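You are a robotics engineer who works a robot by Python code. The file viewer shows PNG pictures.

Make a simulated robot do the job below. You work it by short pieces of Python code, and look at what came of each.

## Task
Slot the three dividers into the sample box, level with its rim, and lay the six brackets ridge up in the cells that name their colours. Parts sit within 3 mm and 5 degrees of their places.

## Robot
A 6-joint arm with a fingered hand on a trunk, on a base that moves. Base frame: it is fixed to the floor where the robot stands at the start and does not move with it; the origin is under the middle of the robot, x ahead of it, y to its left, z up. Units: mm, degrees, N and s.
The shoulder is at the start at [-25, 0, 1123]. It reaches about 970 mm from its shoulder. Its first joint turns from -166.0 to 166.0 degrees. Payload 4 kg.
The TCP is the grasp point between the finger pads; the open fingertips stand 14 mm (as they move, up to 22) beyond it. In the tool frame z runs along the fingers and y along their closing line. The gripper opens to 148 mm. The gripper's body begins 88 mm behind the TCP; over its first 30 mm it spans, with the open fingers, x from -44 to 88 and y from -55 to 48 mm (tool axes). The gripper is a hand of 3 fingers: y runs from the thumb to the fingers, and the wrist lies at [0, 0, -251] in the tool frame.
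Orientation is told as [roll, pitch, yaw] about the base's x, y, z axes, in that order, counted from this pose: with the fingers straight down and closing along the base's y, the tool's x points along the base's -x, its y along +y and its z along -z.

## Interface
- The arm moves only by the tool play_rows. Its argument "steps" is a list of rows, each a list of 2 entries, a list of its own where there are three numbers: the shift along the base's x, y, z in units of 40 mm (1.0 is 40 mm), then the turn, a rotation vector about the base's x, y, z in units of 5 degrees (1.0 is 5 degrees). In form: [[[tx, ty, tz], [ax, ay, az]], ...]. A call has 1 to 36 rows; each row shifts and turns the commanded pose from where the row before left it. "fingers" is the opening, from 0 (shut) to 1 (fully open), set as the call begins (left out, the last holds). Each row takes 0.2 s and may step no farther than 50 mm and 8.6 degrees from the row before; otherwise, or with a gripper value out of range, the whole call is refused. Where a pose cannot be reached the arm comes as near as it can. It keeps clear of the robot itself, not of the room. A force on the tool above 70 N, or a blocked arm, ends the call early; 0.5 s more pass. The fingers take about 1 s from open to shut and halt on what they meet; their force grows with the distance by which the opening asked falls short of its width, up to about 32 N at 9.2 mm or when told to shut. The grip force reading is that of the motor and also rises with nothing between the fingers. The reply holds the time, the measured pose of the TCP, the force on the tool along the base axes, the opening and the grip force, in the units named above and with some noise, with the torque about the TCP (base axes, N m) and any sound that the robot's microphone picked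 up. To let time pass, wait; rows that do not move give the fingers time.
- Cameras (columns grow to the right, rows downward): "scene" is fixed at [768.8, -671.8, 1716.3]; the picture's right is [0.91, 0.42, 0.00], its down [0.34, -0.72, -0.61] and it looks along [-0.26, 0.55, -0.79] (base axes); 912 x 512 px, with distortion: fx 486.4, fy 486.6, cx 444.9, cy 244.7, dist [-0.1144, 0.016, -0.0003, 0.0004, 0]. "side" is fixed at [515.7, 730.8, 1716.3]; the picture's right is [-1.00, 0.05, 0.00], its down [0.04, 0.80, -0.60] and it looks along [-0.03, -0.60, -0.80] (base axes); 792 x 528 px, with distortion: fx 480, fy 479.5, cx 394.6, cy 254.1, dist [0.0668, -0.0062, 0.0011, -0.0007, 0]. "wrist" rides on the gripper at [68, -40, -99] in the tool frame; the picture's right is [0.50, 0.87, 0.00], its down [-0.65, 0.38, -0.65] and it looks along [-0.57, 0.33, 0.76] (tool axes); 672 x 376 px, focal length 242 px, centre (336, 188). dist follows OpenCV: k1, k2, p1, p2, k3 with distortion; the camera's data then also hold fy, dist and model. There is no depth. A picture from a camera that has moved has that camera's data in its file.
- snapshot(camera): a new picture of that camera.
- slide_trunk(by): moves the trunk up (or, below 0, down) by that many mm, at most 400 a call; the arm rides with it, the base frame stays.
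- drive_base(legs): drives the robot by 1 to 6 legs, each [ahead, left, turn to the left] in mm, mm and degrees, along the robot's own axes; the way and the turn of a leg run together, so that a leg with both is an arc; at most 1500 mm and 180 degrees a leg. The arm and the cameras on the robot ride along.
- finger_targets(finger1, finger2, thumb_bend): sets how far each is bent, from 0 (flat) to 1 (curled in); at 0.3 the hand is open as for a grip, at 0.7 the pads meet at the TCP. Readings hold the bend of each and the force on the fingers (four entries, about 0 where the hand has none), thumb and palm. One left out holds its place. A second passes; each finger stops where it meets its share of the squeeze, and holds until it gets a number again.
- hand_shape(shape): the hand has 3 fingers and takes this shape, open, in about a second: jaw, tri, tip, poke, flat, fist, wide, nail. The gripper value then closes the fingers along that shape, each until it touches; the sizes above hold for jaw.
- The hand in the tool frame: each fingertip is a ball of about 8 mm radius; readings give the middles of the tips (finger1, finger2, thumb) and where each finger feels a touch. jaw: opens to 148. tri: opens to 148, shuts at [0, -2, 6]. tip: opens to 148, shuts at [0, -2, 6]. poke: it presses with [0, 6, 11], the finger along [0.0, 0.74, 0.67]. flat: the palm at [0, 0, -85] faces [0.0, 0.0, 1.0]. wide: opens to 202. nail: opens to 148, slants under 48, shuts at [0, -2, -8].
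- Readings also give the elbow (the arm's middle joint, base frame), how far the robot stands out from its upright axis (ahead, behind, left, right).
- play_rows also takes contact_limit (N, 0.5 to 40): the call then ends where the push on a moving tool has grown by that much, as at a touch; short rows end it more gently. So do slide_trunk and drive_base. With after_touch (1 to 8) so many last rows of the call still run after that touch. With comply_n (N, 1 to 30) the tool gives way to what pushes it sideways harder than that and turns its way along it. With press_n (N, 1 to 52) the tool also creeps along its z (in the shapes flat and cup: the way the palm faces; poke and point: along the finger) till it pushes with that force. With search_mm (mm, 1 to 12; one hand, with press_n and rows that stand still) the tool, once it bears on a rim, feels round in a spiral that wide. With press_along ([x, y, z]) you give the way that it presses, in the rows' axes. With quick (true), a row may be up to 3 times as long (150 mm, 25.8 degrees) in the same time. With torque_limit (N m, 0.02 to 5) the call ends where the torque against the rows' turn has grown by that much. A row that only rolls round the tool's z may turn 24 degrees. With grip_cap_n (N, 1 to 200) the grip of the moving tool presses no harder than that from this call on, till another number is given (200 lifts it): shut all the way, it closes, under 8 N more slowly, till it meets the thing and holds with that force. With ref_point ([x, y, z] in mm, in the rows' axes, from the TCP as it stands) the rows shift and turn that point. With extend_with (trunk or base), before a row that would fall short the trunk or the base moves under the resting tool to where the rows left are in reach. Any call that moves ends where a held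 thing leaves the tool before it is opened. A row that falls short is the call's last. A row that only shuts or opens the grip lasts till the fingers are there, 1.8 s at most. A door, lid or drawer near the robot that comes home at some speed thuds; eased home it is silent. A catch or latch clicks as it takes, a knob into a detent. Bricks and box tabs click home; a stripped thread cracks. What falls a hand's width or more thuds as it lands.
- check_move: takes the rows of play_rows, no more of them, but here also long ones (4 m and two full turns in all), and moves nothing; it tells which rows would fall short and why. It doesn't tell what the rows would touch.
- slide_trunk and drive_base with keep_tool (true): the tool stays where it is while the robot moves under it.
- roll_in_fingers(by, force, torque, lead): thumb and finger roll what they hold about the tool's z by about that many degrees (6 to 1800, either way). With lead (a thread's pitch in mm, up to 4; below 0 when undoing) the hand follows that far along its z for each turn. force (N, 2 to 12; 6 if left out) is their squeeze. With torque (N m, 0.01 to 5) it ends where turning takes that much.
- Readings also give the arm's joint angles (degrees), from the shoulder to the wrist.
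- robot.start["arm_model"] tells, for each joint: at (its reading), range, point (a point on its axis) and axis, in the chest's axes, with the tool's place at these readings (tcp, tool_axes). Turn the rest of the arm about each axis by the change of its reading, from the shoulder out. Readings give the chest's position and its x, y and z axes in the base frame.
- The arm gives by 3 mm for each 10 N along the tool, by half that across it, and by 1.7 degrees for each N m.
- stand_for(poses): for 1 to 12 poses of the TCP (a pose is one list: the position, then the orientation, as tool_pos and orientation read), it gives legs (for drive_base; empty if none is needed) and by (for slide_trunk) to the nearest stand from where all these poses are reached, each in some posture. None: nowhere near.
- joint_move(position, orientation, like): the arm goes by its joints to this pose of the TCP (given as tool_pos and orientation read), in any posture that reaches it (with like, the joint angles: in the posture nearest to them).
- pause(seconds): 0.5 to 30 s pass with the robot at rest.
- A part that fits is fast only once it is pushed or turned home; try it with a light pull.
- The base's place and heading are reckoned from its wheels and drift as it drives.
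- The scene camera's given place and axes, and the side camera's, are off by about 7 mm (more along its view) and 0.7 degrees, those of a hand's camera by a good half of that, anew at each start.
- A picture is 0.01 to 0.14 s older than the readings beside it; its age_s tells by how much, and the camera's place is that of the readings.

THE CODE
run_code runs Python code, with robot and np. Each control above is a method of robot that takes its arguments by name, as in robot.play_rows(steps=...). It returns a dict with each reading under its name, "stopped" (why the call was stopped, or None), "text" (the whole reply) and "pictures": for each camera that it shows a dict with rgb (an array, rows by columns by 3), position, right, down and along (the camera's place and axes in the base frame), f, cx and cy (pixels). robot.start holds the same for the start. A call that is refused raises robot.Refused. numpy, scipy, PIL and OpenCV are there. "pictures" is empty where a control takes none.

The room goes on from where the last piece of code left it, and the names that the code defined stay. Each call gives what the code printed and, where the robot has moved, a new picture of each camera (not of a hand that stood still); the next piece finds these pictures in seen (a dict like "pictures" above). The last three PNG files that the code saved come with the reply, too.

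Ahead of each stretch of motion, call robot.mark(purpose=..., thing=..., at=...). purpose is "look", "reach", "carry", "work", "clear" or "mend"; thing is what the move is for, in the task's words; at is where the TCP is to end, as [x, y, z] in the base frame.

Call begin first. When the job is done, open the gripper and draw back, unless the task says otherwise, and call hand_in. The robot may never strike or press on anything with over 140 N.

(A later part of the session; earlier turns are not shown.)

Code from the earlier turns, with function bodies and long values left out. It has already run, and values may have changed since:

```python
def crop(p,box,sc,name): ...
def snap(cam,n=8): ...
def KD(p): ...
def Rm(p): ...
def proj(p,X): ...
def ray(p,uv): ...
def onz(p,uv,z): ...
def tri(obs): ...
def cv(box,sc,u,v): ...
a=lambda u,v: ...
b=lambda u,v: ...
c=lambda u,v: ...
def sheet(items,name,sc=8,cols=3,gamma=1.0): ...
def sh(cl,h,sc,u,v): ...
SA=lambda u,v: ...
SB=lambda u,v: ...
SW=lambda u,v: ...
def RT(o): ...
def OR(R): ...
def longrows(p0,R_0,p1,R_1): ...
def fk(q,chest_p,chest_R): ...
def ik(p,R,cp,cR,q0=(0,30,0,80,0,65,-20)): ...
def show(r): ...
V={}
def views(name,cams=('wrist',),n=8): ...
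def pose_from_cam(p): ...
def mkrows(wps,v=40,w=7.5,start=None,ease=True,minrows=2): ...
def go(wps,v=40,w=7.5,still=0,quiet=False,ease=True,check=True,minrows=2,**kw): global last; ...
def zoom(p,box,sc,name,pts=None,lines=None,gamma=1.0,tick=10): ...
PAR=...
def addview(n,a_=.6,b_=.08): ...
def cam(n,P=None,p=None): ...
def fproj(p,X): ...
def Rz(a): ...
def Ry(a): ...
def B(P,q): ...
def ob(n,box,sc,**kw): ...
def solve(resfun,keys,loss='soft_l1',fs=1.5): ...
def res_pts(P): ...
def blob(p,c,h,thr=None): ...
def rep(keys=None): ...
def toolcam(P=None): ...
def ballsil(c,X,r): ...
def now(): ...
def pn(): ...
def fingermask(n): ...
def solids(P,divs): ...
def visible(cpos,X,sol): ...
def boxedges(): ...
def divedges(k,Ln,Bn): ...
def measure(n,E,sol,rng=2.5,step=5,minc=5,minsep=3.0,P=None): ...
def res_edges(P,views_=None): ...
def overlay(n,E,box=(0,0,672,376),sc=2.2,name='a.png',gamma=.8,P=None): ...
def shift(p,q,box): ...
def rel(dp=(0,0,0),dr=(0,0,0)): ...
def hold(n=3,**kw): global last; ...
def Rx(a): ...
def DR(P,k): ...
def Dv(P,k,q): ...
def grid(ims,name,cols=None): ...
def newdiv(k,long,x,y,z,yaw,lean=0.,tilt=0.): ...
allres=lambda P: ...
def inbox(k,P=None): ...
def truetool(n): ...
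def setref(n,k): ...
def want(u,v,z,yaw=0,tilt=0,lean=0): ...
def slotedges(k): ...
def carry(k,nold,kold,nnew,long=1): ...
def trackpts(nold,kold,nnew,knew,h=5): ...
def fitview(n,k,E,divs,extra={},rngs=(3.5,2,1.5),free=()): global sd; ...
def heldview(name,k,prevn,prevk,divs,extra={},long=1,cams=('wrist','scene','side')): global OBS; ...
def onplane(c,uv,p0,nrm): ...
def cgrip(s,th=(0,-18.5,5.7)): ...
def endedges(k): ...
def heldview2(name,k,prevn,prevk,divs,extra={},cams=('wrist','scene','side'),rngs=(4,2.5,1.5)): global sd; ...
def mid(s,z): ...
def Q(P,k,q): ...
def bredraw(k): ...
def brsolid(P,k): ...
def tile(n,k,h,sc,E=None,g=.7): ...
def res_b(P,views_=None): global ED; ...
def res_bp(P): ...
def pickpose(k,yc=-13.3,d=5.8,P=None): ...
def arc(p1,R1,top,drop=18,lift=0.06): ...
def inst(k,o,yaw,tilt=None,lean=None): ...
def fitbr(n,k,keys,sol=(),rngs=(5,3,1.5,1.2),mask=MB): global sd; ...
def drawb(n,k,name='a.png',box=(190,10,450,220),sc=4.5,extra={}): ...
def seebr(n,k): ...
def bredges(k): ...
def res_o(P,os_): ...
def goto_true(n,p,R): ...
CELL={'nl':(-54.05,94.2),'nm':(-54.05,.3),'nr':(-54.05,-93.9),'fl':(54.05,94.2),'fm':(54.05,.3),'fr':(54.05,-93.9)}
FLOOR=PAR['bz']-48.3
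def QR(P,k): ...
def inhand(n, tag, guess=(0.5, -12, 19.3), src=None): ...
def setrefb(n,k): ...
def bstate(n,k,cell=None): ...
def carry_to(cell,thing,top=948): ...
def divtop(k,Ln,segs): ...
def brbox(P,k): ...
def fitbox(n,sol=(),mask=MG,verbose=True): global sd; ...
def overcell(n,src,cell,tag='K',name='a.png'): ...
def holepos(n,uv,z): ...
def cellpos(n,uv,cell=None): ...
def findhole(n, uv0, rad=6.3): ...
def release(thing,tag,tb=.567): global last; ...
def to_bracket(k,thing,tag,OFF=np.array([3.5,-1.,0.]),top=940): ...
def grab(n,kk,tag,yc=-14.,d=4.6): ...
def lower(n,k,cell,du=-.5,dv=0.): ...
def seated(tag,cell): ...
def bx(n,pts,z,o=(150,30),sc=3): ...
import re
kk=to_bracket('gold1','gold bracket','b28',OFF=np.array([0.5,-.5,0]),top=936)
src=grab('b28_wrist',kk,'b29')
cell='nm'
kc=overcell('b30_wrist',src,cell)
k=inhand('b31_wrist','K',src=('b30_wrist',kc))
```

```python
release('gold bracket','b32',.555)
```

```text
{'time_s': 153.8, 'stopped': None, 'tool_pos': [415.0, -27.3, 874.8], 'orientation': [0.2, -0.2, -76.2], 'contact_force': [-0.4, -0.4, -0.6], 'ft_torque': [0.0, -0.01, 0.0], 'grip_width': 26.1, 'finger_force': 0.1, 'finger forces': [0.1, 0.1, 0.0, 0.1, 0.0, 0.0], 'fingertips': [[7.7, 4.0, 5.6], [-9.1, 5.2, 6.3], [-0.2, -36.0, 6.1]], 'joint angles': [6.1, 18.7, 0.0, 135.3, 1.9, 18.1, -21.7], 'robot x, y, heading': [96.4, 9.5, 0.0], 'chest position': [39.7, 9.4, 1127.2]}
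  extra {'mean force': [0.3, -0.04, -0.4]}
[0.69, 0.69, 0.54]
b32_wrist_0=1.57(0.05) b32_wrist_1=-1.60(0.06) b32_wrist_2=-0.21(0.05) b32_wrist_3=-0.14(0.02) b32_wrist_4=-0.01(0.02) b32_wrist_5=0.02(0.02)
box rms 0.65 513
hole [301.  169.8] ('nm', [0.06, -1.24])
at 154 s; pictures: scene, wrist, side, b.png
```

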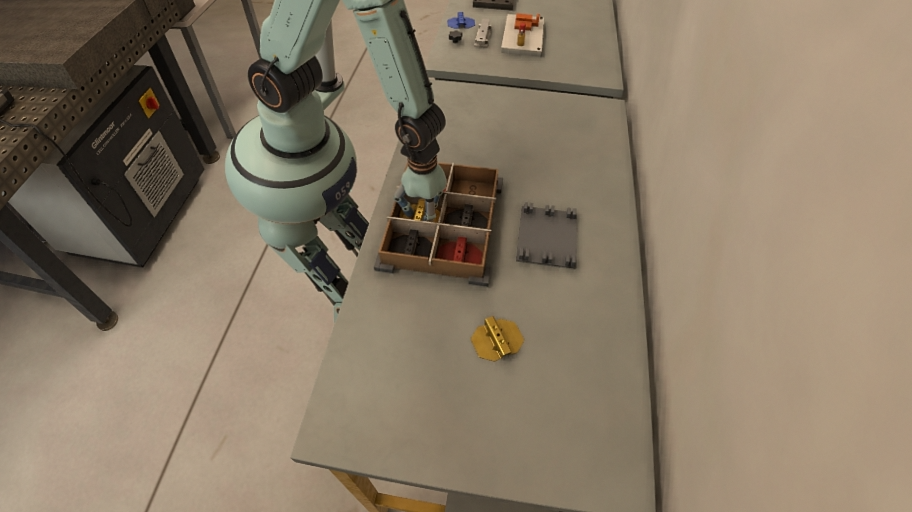

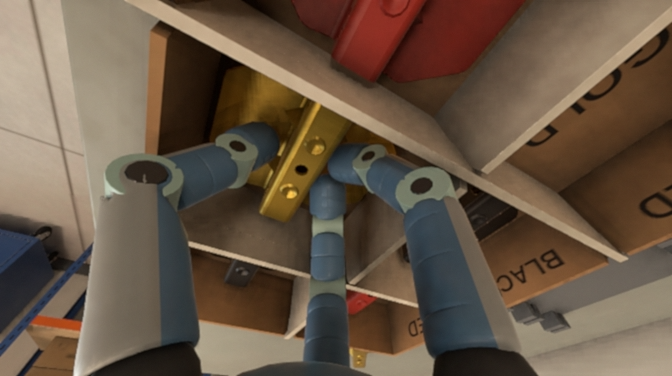

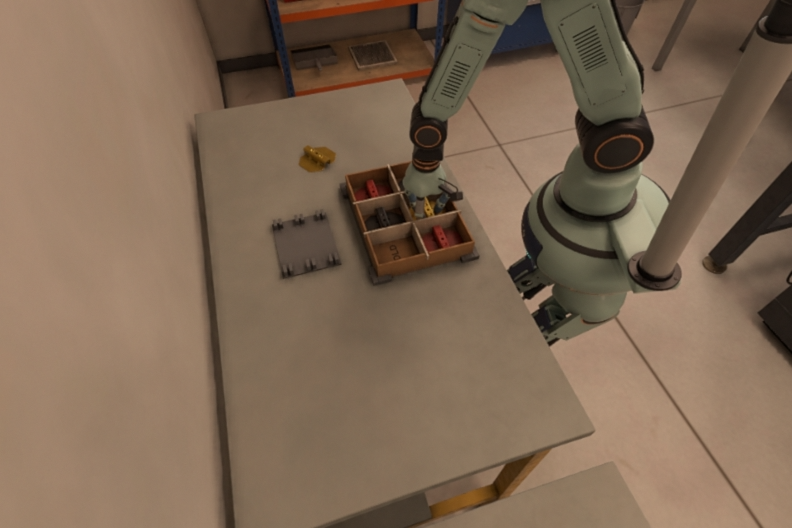

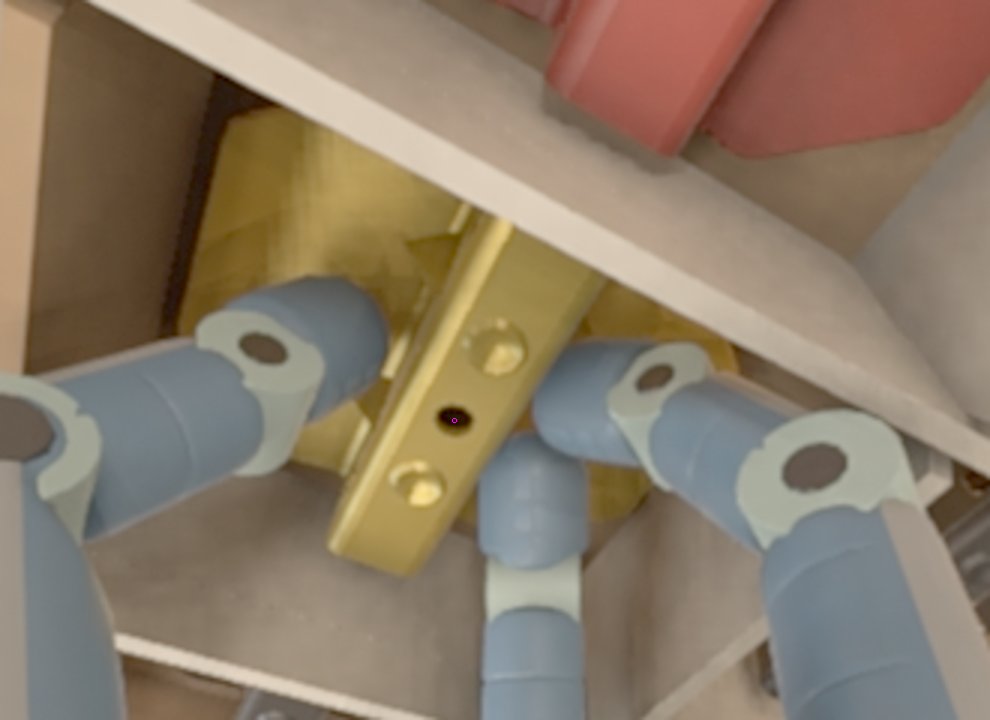

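```python
kk=to_bracket('gold2','gold bracket','b33',OFF=np.array([0.5,-.5,0]),top=940)
```

```text
up None [0.1, -0.5, -0.3] [[7.7, 4.0, 5.6], [-9.1, 5.2, 6.3], [-0.2, -36.0, 6.1]]
{'time_s': 157.9, 'stopped': None, 'tool_pos': [686.1, -235.2, 893.2], 'orientation': [-0.3, 0.2, -42.1], 'contact_force': [0.1, -0.2, -0.6], 'ft_torque': [-0.04, -0.02, 0.0], 'grip_width': 26.0, 'finger_force': 0.1, 'finger forces': [0.1, 0.0, 0.1, 0.1, 0.0, 0.0], 'fingertips': [[7.7, 4.0, 5.6], [-9.1, 5.2, 6.3], [-0.2, -36.0, 6.1]], 'joint angles': [21.9, 52.7, 0.0, 59.0, 3.1, 61.4, -70.9], 'robot x, y, heading': [96.4, 9.5, 0.0], 'chest position': [39.6, 9.4, 1127.2]}
  extra {'mean force': [0.41, -0.24, 0.14], "joints allow a turn about the tool's z of": [240.0, -100.0]}
  cmd [ 683.6 -232.6  892.4] [  0.    0.  -42.1]
now [ 686.8 -234.8  891.9] [-0.3, 0.18, -42.31] cmd [ 683.6 -232.6  892.4] [0.0, 0.0, -42.08]
b33gold2_x=675.30(0.07) b33gold2_y=-243.02(0.08) b33gold2_z=849.29(0.21) b33gold2_yaw=45.16(0.22)
rms 0.74 71 ['b33gold2o-1', 'b33gold2c-1-1', 'b33gold2c-11', 'b33gold2e-11', 'b33gold2c11', 'b33gold2e11', 'b33gold2re-1', 'b33gold2re1']
ridge top centre in tool [  2.9 -13.7  22.9]
at 158 s; pictures: scene, wrist, side, a.png
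```

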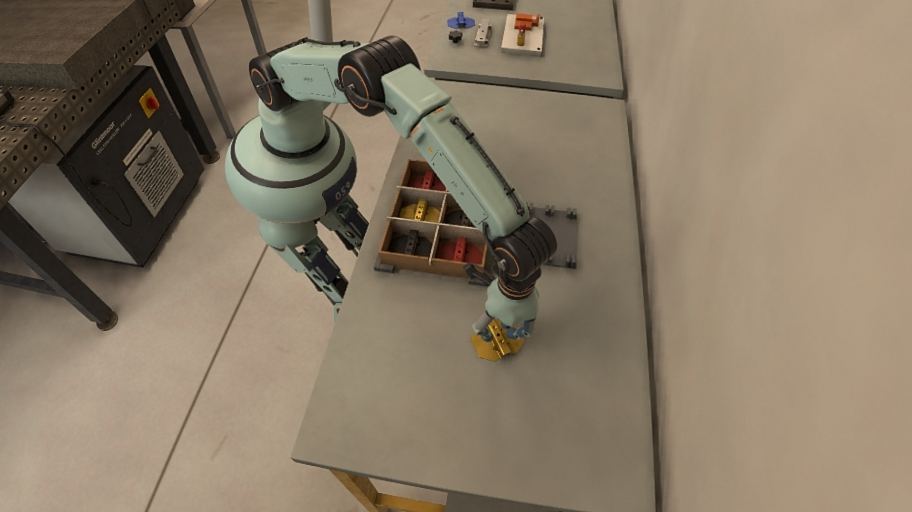

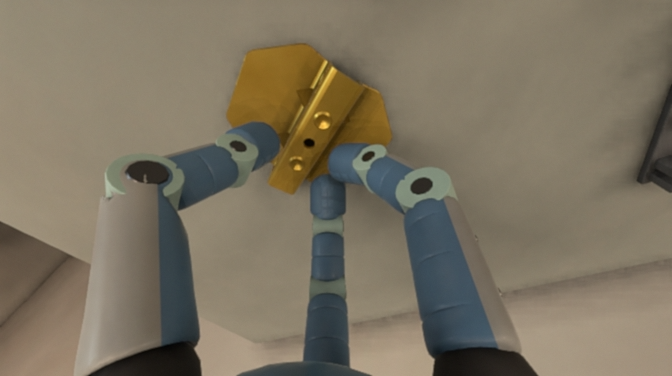

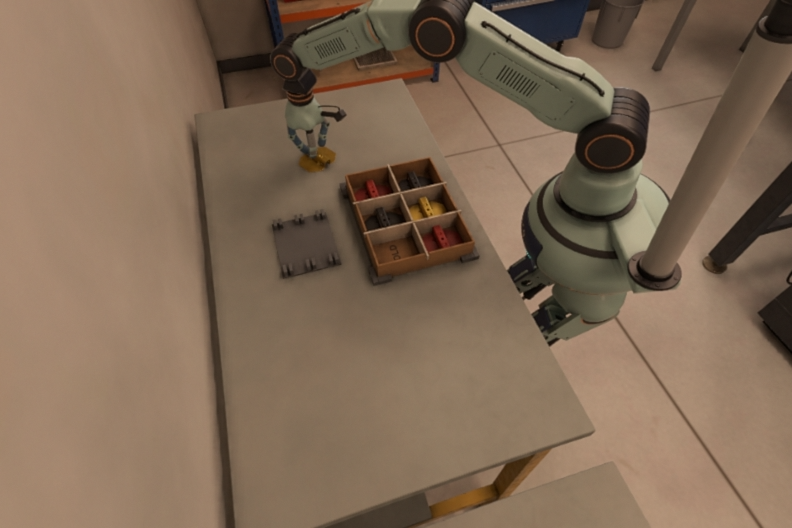

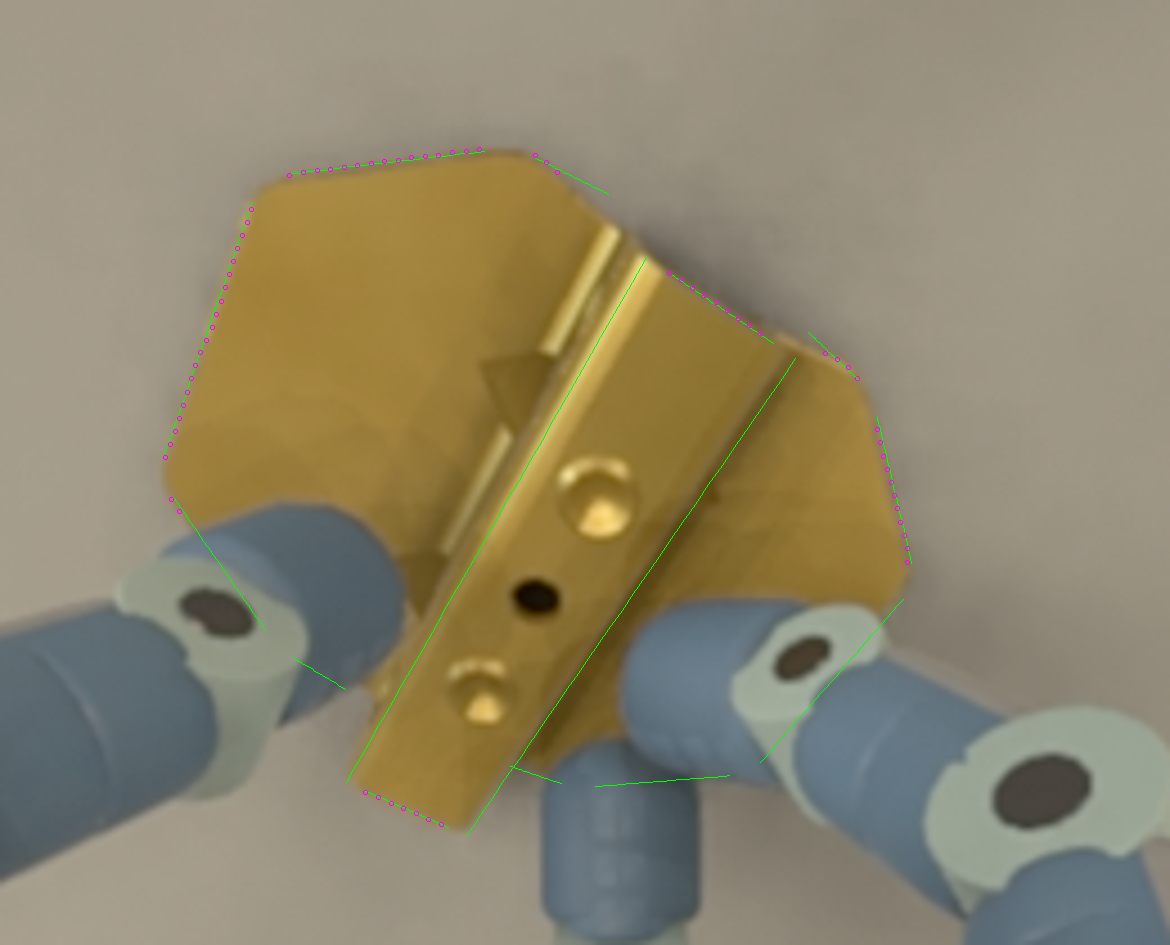

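```python
src=grab('b33_wrist',kk,'b34');print(src)
```

```text
step [ -1.6   1.7 -21.9]
{'time_s': 159.3, 'stopped': None, 'tool_pos': [682.5, -229.7, 869.0], 'orientation': [-0.1, 0.1, -44.6], 'contact_force': [0.1, 0.0, -1.2], 'ft_torque': [0.02, 0.01, 0.01], 'grip_width': 26.0, 'finger_force': 0.1, 'finger forces': [0.0, 0.0, 0.0, 0.0, 0.0, 0.1], 'fingertips': [[7.7, 4.0, 5.6], [-9.1, 5.2, 6.3], [-0.2, -36.0, 6.1]], 'joint angles': [21.6, 53.6, 0.0, 61.4, 3.3, 58.0, -68.5], 'robot x, y, heading': [96.4, 9.5, 0.0], 'chest position': [39.6, 9.4, 1127.2]}
  extra {"joints allow a turn about the tool's z of": [240.0, -100.0]}
  cmd [ 681.9 -231.   870.5] [  0.    0.  -44.6]
now [ 681.7 -228.9  870. ] [-0.07, 0.03, -44.66] cmd [ 681.9 -231.   870.5] [0.0, 0.0, -44.61]
{'time_s': 160.1, 'stopped': None, 'tool_pos': [682.4, -230.0, 869.4], 'orientation': [-0.1, 0.1, -44.6], 'contact_force': [0.9, -0.6, -0.2], 'ft_torque': [0.03, -0.03, 0.0], 'grip_width': 19.8, 'finger_force': 18.1, 'finger forces': [0.0, 0.0, 0.0, 0.0, 1.1, 0.0], 'fingertips': [[5.8, 2.6, 6.5], [-5.6, 3.0, 6.3], [-0.2, -31.6, 6.3]], 'joint angles': [21.6, 53.6, 0.0, 61.4, 3.3, 57.9, -68.5], 'robot x, y, heading': [96.4, 9.5, 0.0], 'chest position': [39.6, 9.3, 1127.2]}
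  extra {'mean force': [0.02, -0.17, 0.22], 'touch': [None, None, [-0.2, -24.6, 5.9]], "joints allow a turn about the tool's z of": [240.0, -100.0]}
now [ 681.6 -229.1  870.4] [-0.06, 0.0, -44.67] cmd [ 681.9 -231.   870.5] [0.0, 0.0, -44.61]
b34K_x=673.70(0.07) b34K_y=-240.85(0.13) b34K_z=851.29(0.21) b34K_yaw=45.65(0.28)
rms 0.65 62 ['b34Ko-1', 'b34Ke-1-1', 'b34Kc-11', 'b34Ke-11', 'b34Kc1-1', 'b34Ke1-1', 'b34Ke11', 'b34Kre-1', 'b34Kre1']
  in tool [-2.6, -13.9, 19.1] turn [-0.1, -0.0, -0.3]
('b34_wrist', 'b34K')
at 160 s; pictures: scene, wrist, side, b.png
```

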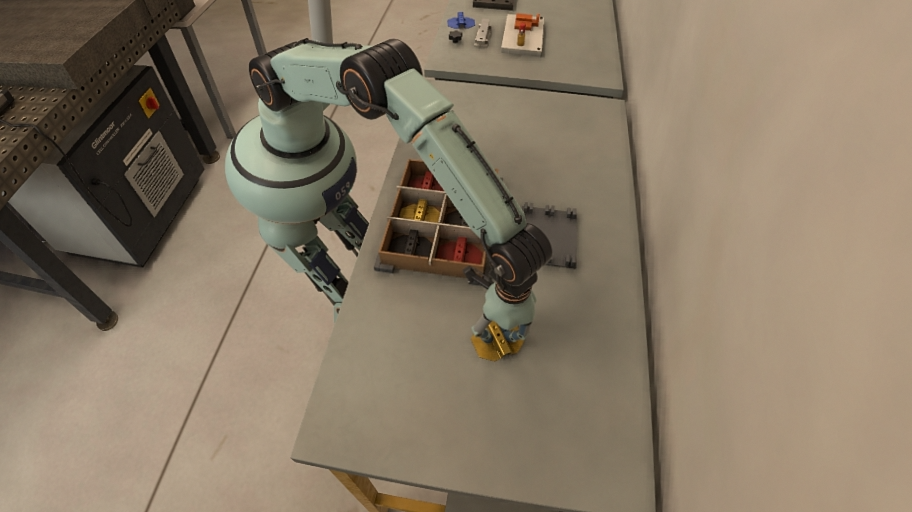

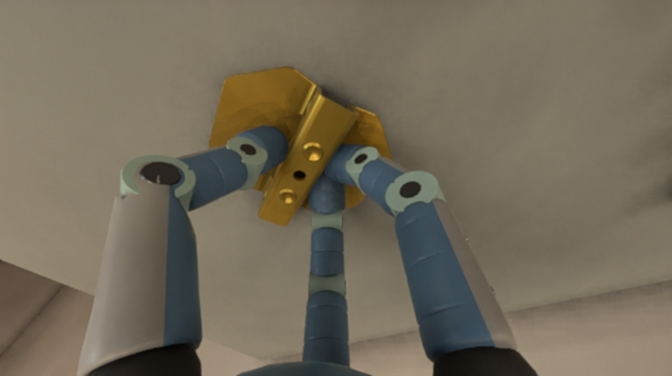

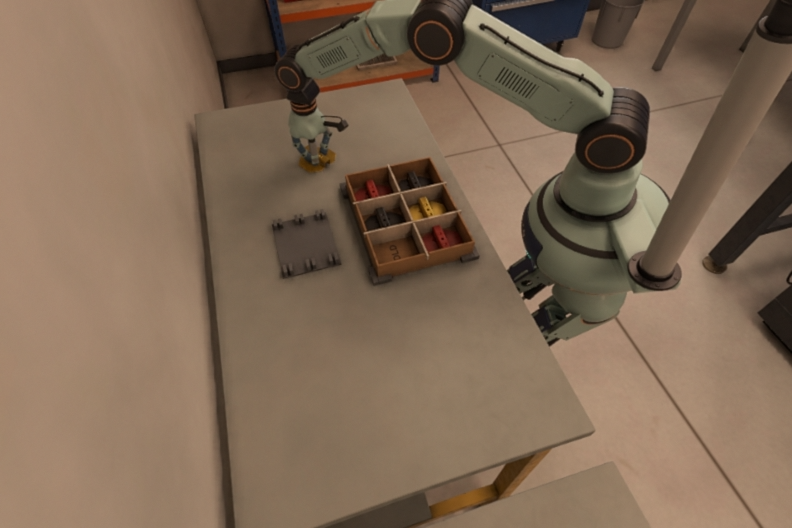

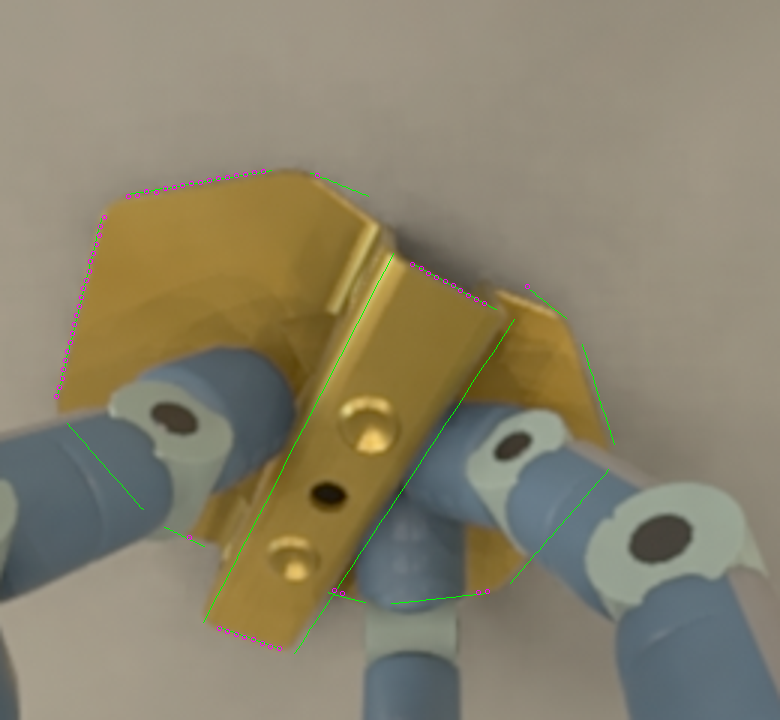

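```python
import types
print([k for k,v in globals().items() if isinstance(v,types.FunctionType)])
print({k:round(v,2) for k,v in PAR.items() if not re.match(r'^[a-z]\d',k) and '_wrist' not in k and len(k)<6})
print(list(V.keys())[-60:])
```

```text
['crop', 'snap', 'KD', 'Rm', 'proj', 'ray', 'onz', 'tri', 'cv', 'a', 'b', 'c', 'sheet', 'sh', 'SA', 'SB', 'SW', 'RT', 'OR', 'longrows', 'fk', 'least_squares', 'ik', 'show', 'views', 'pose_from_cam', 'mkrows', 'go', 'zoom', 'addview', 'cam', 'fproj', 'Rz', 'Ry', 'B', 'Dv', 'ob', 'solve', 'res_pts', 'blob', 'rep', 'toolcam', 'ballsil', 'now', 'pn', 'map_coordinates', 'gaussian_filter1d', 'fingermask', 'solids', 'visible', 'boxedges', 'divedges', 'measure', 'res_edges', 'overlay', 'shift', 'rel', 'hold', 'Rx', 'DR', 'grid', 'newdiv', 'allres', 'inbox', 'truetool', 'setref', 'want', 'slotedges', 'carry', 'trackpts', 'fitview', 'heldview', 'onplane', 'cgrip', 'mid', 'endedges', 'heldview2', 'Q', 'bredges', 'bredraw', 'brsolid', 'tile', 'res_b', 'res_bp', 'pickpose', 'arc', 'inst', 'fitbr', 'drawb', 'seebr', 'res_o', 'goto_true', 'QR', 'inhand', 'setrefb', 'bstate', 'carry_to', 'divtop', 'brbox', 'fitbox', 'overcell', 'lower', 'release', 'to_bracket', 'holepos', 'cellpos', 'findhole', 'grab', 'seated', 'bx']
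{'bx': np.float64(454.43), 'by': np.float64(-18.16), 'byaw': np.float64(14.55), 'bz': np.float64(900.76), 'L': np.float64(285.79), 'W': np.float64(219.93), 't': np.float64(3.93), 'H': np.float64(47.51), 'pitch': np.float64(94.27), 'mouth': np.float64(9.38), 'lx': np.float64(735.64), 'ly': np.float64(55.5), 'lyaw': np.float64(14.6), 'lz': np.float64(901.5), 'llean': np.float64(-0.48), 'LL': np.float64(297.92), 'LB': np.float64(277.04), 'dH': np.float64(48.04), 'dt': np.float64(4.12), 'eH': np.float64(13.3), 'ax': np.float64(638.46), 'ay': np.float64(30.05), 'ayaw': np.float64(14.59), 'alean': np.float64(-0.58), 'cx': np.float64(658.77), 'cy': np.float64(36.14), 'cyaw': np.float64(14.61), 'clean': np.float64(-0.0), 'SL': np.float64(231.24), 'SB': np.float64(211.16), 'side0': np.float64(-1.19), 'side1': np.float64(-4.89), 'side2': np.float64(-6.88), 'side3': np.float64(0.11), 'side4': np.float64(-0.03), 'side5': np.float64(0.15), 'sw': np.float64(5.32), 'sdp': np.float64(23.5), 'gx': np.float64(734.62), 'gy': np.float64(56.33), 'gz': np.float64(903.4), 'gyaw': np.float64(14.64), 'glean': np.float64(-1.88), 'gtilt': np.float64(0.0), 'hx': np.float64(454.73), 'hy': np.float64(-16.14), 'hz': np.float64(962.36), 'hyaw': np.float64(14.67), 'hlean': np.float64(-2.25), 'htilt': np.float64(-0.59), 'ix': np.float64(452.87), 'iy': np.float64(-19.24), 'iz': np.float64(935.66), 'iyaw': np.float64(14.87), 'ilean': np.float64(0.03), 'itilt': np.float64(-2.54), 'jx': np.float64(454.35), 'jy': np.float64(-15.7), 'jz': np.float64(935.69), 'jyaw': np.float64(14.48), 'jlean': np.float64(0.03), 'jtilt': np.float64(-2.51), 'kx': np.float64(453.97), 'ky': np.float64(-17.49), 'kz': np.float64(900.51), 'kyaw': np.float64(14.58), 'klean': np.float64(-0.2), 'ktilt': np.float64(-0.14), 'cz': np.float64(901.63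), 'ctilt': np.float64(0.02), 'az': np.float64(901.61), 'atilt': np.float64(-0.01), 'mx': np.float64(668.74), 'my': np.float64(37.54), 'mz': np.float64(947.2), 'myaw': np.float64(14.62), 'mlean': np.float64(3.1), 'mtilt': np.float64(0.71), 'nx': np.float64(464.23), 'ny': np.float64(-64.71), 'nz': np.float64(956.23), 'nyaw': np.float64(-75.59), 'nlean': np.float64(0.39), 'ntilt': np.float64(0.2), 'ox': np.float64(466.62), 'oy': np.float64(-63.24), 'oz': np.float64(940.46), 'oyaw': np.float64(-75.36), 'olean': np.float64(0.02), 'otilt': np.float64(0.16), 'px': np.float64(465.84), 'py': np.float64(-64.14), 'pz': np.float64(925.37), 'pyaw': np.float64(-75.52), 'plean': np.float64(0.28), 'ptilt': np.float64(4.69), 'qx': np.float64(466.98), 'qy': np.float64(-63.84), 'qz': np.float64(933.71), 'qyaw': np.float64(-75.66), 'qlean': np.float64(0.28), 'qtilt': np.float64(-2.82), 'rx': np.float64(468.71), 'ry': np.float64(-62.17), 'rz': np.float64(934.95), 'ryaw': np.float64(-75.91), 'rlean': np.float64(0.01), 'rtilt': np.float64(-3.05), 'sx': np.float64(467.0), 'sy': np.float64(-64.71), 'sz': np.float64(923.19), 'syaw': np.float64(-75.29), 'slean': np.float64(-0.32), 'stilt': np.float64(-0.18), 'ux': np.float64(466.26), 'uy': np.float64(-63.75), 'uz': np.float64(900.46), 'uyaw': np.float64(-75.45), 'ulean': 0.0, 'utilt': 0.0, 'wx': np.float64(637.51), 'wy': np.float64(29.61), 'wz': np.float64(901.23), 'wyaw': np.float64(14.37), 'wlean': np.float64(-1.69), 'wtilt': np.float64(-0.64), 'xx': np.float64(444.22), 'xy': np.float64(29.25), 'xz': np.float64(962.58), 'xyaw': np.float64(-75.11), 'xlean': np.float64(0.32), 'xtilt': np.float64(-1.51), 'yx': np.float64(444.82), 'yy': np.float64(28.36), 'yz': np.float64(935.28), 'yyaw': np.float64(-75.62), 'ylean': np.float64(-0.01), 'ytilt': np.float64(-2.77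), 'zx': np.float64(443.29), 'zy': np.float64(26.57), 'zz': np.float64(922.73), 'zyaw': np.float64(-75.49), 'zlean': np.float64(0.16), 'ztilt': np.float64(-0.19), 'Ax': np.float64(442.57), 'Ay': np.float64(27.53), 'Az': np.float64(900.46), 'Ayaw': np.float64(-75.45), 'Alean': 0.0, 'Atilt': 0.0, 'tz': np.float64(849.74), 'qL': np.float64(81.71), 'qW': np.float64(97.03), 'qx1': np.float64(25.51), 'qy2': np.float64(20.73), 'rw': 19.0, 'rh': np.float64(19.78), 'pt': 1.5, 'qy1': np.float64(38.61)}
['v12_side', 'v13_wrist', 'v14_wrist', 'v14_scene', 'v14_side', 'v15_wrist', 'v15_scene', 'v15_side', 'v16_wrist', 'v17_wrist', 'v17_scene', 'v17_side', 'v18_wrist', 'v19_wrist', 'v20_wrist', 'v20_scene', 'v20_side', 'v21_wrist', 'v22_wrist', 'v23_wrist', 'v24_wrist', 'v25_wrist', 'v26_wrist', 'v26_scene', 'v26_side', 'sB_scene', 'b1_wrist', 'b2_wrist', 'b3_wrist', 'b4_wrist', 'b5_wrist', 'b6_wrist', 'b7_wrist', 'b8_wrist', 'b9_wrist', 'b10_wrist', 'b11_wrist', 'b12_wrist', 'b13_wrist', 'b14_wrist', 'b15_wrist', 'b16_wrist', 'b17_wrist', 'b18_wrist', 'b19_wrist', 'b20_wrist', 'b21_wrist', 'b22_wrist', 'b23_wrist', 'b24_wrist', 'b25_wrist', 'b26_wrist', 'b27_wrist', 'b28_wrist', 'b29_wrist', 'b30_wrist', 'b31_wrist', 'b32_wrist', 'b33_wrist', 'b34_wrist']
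at 160 s; pictures: none, as the robot has not moved
```

```python
cp=np.array([68,-40,-99.]);rt=np.array([.5,.866,0]);dn=np.array([-.655,.378,-.655]);al=np.cross(rt,dn)
print(al)
def rr(u,v): return al+rt*(u-336)/242+dn*(v-188)/242
def hit(u,v,nrm,d):
    r=rr(u,v);t=(d-cp@nrm)/(r@nrm);return cp+t*r
for nm,uv,d in [('thumb DIP',(248,150),8),('thumb PIP',(158,173),10),('thumb DIP open',(238,146),8),('thumb PIP open',(146,172),10)]: print(nm,hit(*uv,np.array([1.,0,0]),d).round(1))
nr=np.array([.5,-.866,0]);ra=np.array([.866,.5,0])
for nm,uv,d in [('f1 DIP',(360,159),8),('f1 PIP',(409,189),10),('f1 DIP open',(368,156),8),('f1 PIP open',(421,186),10)]:
    X=hit(*uv,nr,d);c_=X-nr*d;print(nm,X.round(1),'centre',c_.round(1),'radial',round(c_@ra,1))
```

```text
[-0.6  0.3  0.8]
thumb DIP [  8.  -44.3 -19.2]
thumb PIP [ 10.  -61.6 -47.3]
thumb DIP open [  8.  -48.1 -19.4]
thumb PIP open [ 10.  -63.9 -48.4]
f1 DIP [18.5  1.5 -5. ] centre [14.5  8.4 -5. ] radial 16.8
f1 PIP [ 33.9   8.  -37.7] centre [ 28.9  16.7 -37.7] radial 33.4
f1 DIP open [22.   3.5 -5.5] centre [18.  10.4 -5.5] radial 20.8
f1 PIP open [ 37.3  10.  -38.4] centre [ 32.3  18.6 -38.4] radial 37.3
at 160 s; pictures: none, as the robot has not moved
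```

```python
cell='fl';carry_to(cell,'gold bracket',top=947); views('b35',('wrist',),6); kc=overcell('b35_wrist',src,cell)
```

```text
{'time_s': 163.8, 'stopped': None, 'tool_pos': [496.4, 91.8, 929.7], 'orientation': [0.0, 0.0, -75.8], 'contact_force': [0.5, -1.0, -1.4], 'ft_torque': [0.01, 0.01, 0.0], 'grip_width': 20.6, 'finger_force': 18.1, 'finger forces': [0.0, 0.0, 0.1, 0.0, 15.1, 0.0], 'fingertips': [[5.6, 0.6, 5.5], [-5.2, 1.9, 6.0], [-0.4, -29.2, 5.0]], 'joint angles': [-11.0, 19.2, 0.0, 117.8, -2.4, 35.4, -1.4], 'robot x, y, heading': [96.4, 9.5, 0.0], 'chest position': [39.8, 9.4, 1127.2]}
  extra {'mean force': [-0.03, 0.12, -1.04], 'touch': [None, None, [-0.1, -23.8, 5.0]], "joints allow a turn about the tool's z of": [170.0, -170.0]}
  cmd [496.2  90.7 929. ] [  0.    0.  -75.7]
now [496.2  91.8 928.7] [0.02, 0.01, -75.71] cmd [496.2  90.7 929. ] [0.0, 0.0, -75.72]
b35_wrist_0=2.14(0.12) b35_wrist_1=-0.82(0.08) b35_wrist_2=1.05(0.14) b35_wrist_3=-0.01(0.03) b35_wrist_4=0.04(0.04) b35_wrist_5=0.04(0.02)
box rms 0.58 378
b35K_x=485.57(0.08) b35K_y=84.37(0.10) b35K_z=910.61(0.17) b35K_yaw=14.72(0.28) b35K_tilt=-0.53(0.17) b35K_lean=1.43(0.36)
rms 0.83 78 ['b35Ko-1', 'b35Kc-11', 'b35Ke-11', 'b35Ko1', 'b35Kc1-1', 'b35Ke1-1', 'b35Kc11', 'b35Ke11', 'b35Kre-1', 'b35Kre1']
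  in tool [-3.3, -13.9, 19.1] turn [1.4, -0.5, -0.4]
  from cell centre [1.84, -2.79, 58.15] yaw 0.17 tilt -0.53 lean 1.43
at 164 s; pictures: scene, wrist, side, a.png
```

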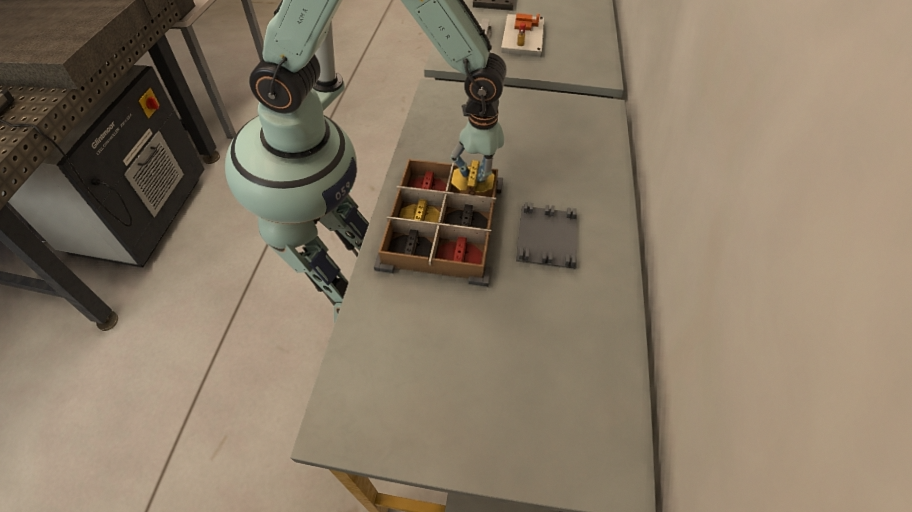

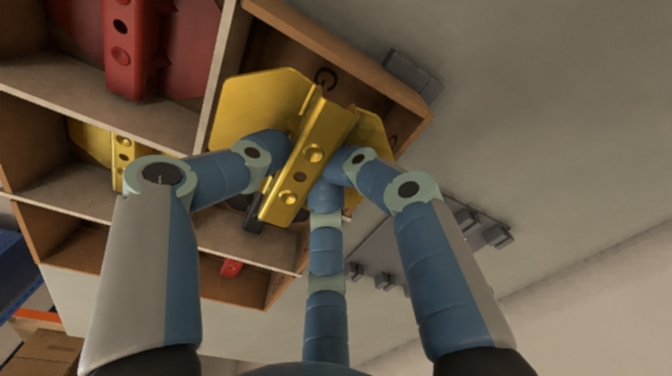

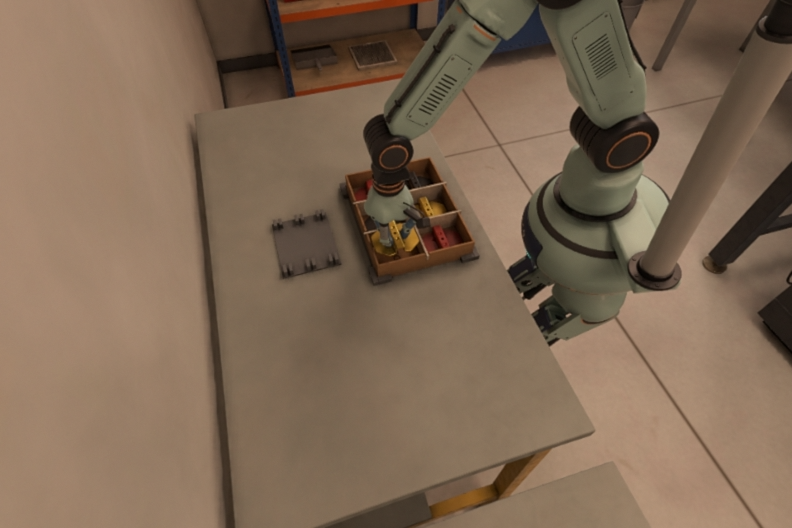

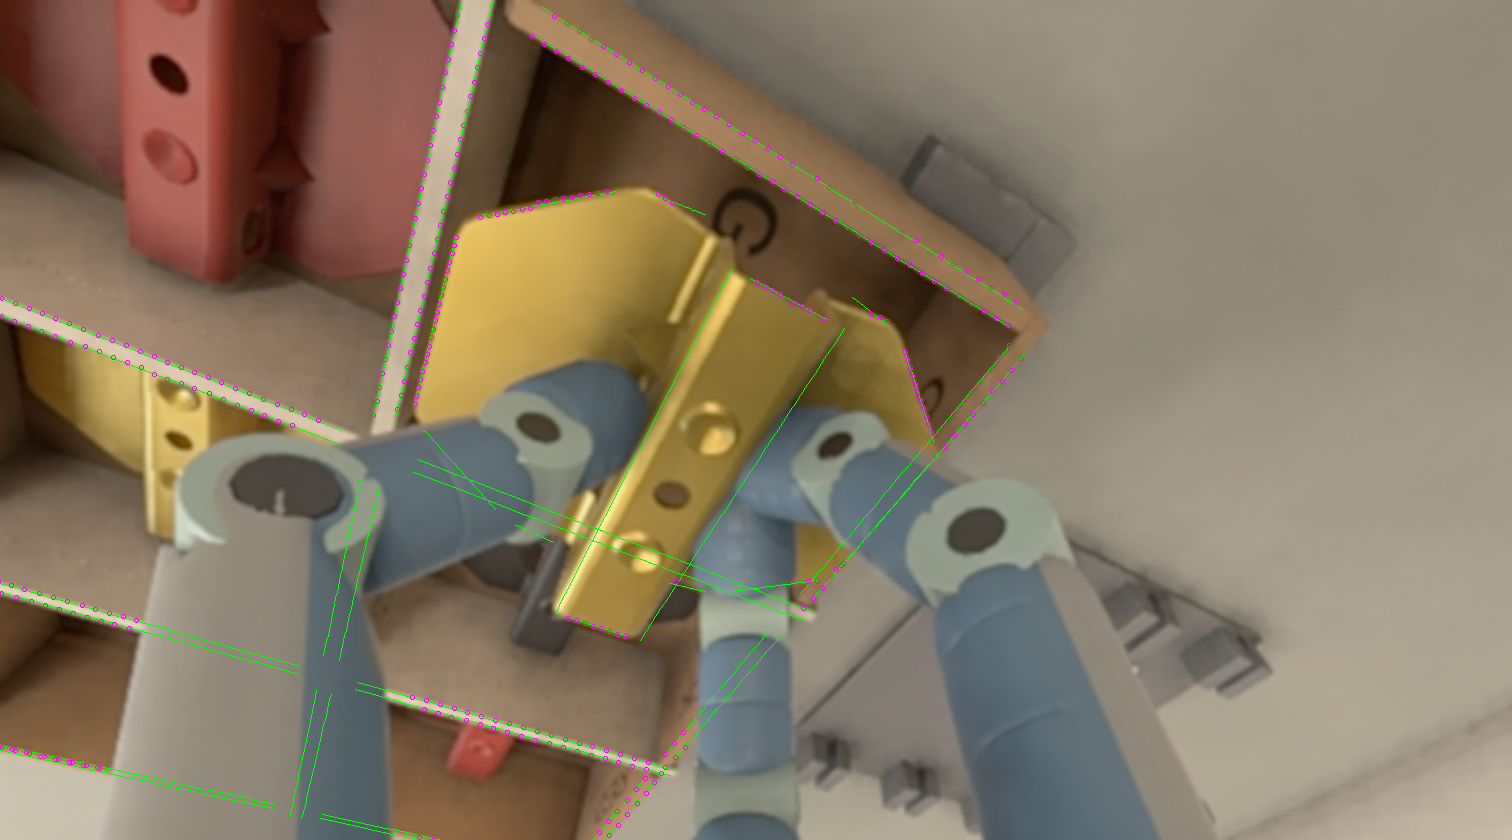

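```python
lower('b35_wrist',kc,cell,du=0.2,dv=0.); 
views('b36',('wrist',),6);n='b36_wrist';fitbox(n);uv=findhole(n,(299,177));print(uv,cellpos(n,uv,cell),truetool(n)[0][2]-FLOOR)
zoom(V[n],(150,30,480,270),3,'a.png',gamma=.6,pts=[uv])
k=inhand('b36_wrist','K',src=('b35_wrist',kc));bstate('b36_wrist',k,cell)
```

```text
{'time_s': 167.1, 'stopped': "stopped in row 13: the force on the tool changed by as much as was asked; the commanded pose now lies on the row's line, as far along as the tool got", 'tool_pos': [494.7, 90.3, 873.0], 'orientation': [-0.1, 0.2, -76.3], 'contact_force': [0.6, -0.2, 0.2], 'ft_torque': [-0.01, -0.01, -0.05], 'grip_width': 20.6, 'finger_force': 18.0, 'finger forces': [0.0, 0.1, 0.1, 0.0, 15.5, 0.1], 'fingertips': [[5.6, 0.6, 5.5], [-5.2, 1.9, 6.0], [-0.4, -29.2, 5.0]], 'joint angles': [-10.9, 26.1, 0.0, 119.0, -2.9, 27.4, -0.4], 'robot x, y, heading': [96.4, 9.5, 0.0], 'chest position': [39.6, 9.3, 1127.2]}
  extra {'touch': [None, None, [-0.4, -23.8, 4.8]], "joints allow a turn about the tool's z of": [170.0, -170.0], 'stopped in row 13': "the force on the tool changed by as much as was asked; the commanded pose now lies on the row's line, as far along as the tool got"}
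  cmd [494.7  90.3 873. ] [ -0.1   0.2 -76.3]
now [493.4  92.6 872.4] [-0.01, 0.07, -76.16] cmd [494.7  90.3 873. ] [-0.1, 0.2, -76.3]
b36_wrist_0=2.65(0.08) b36_wrist_1=-1.18(0.05) b36_wrist_2=0.71(0.08) b36_wrist_3=-0.02(0.02) b36_wrist_4=0.12(0.03) b36_wrist_5=-0.06(0.03)
box rms 0.49 401
[299.2 176.8] ('fl', [-0.39, -3.67]) 20.56960652394912
  in tool [-3.3, -13.9, 19.1] turn [1.4, -0.5, -0.4]
  from cell centre [-0.51, -1.75, 1.49] yaw -0.38 tilt -0.47 lean 1.54
at 167 s; pictures: scene, wrist, side, a.png
```

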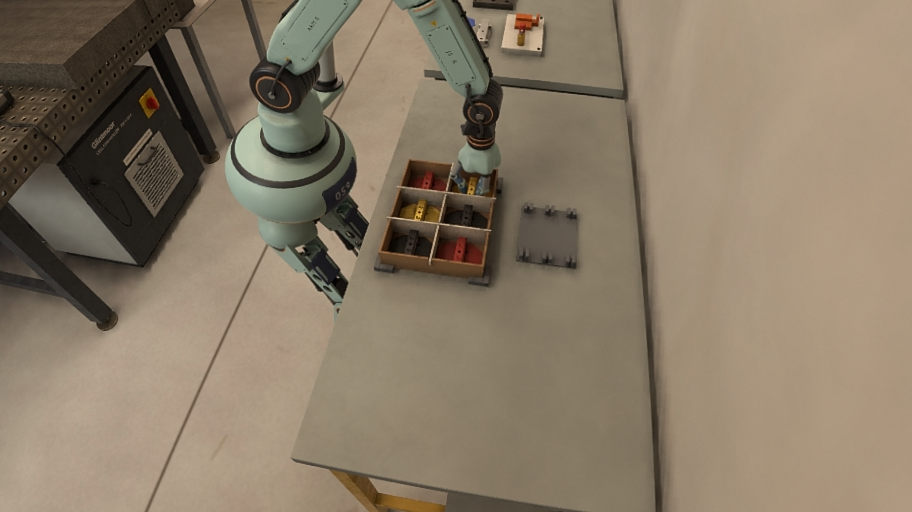

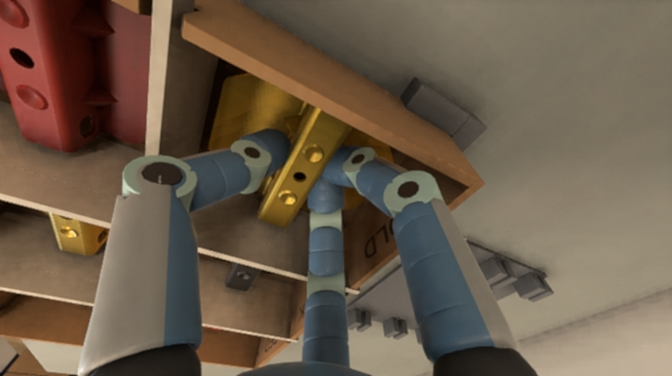

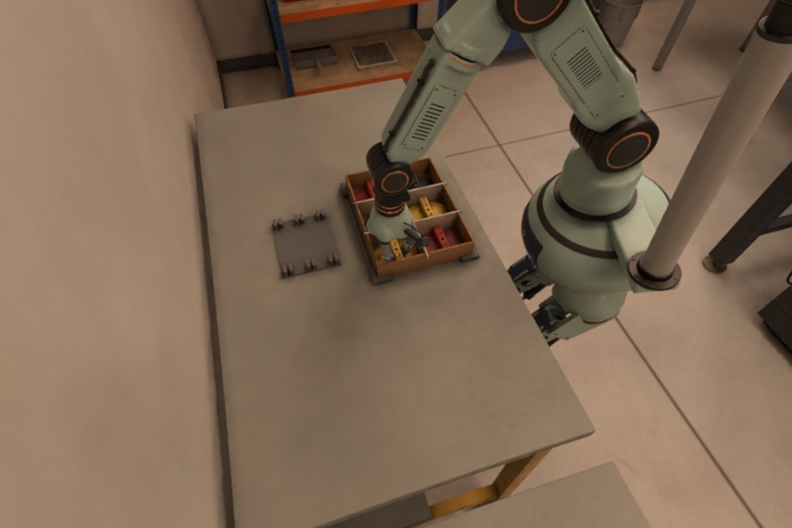

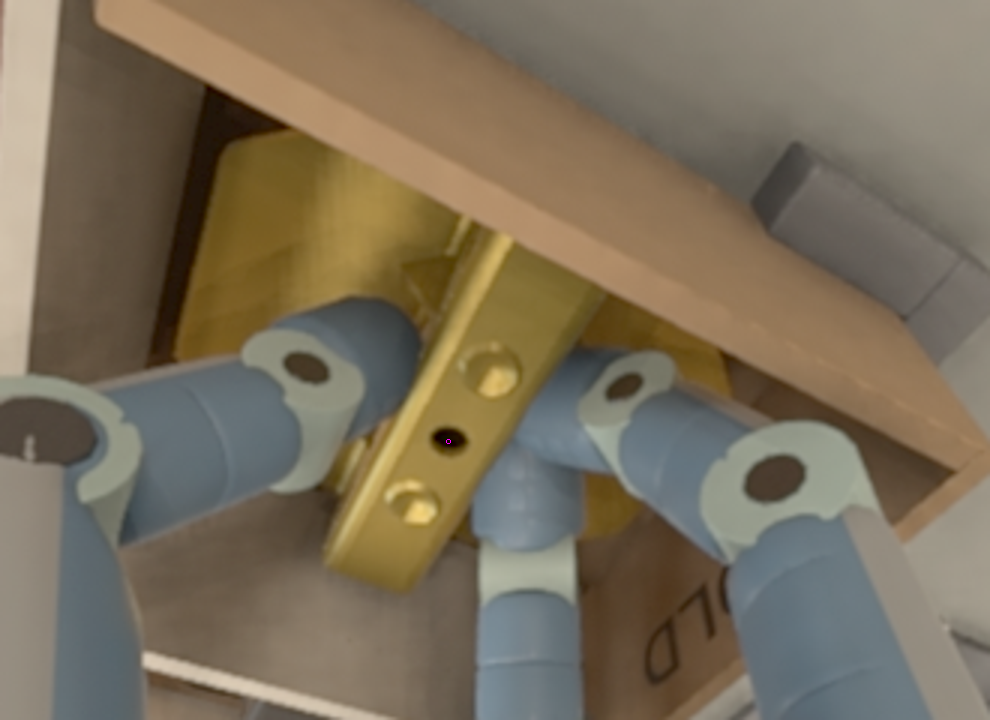

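```python
for n in ['b9','b10','b11','b14','b15','b16','b19','b20','b22','b25','b26','b27','b30','b31','b32','b35','b36']:
    n+='_wrist';c_=cam(n);out=[]
    for cl,(u,v) in CELL.items():
        X=B(PAR,[u,v,-48.3+PAR['rh']]);p=fproj(c_,np.array([X]))[0]
        if 5<p[0]<667 and 5<p[1]<371: out.append((cl,p.round(1).tolist()))
    print(n,n+'_0' in PAR,out)
```

```text
b9_wrist True [('nm', [36.0, 52.9]), ('nr', [65.2, 213.2]), ('fm', [310.4, 175.4]), ('fr', [251.2, 265.6])]
b10_wrist True [('nm', [21.3, 50.7]), ('nr', [56.2, 212.6]), ('fm', [301.6, 174.4]), ('fr', [244.9, 265.1])]
b11_wrist True [('nm', [19.2, 49.1]), ('nr', [55.6, 212.0]), ('fm', [301.0, 173.6]), ('fr', [244.6, 264.8])]
b14_wrist True [('nl', [313.4, 121.5]), ('nm', [266.9, 207.1]), ('nr', [238.5, 259.4]), ('fl', [431.4, 182.3]), ('fm', [366.8, 243.3]), ('fr', [324.3, 283.3])]
b15_wrist True [('nl', [299.6, 172.6]), ('nm', [245.2, 262.7]), ('nr', [215.8, 311.4]), ('fl', [450.7, 238.8]), ('fm', [367.9, 297.2]), ('fr', [318.0, 332.5])]
b16_wrist True [('nl', [303.9, 172.3]), ('nm', [248.4, 262.3]), ('nr', [218.4, 311.0]), ('fl', [453.6, 238.5]), ('fm', [370.3, 296.9]), ('fr', [320.0, 332.1])]
b19_wrist True [('nr', [130.1, 26.0]), ('fr', [310.8, 120.0])]
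b20_wrist True [('nr', [28.7, 44.9]), ('fr', [304.0, 167.6])]
b22_wrist True [('nr', [27.4, 46.9]), ('fr', [303.1, 169.1])]
b25_wrist True [('nr', [313.1, 113.8]), ('fm', [542.9, 68.5]), ('fr', [431.2, 175.9])]
b26_wrist True [('nr', [302.0, 172.2]), ('fm', [612.9, 121.7]), ('fr', [450.6, 237.2])]
b27_wrist True [('nr', [301.5, 173.2]), ('fm', [614.6, 122.4]), ('fr', [451.0, 238.3])]
b30_wrist True [('nm', [309.4, 121.1]), ('nr', [265.7, 206.5]), ('fl', [537.9, 73.9]), ('fm', [428.7, 180.0]), ('fr', [365.6, 241.2])]
b31_wrist True [('nm', [301.9, 168.0]), ('nr', [249.9, 259.4]), ('fl', [622.9, 110.8]), ('fm', [454.9, 232.7]), ('fr', [372.4, 292.7])]
b32_wrist True [('nm', [301.9, 168.0]), ('nr', [249.9, 259.4]), ('fl', [622.9, 110.8]), ('fm', [454.9, 232.7]), ('fr', [372.4, 292.7])]
b35_wrist True [('nl', [125.2, 26.4]), ('nm', [125.2, 156.0]), ('nr', [125.2, 227.5]), ('fl', [308.6, 119.6]), ('fm', [263.9, 205.7]), ('fr', [236.7, 258.2])]
b36_wrist True [('nl', [31.4, 58.1]), ('nm', [68.2, 213.9]), ('nr', [85.0, 284.9]), ('fl', [302.8, 172.0]), ('fm', [250.5, 263.2]), ('fr', [222.4, 312.2])]
at 167 s; pictures: none, as the robot has not moved
```

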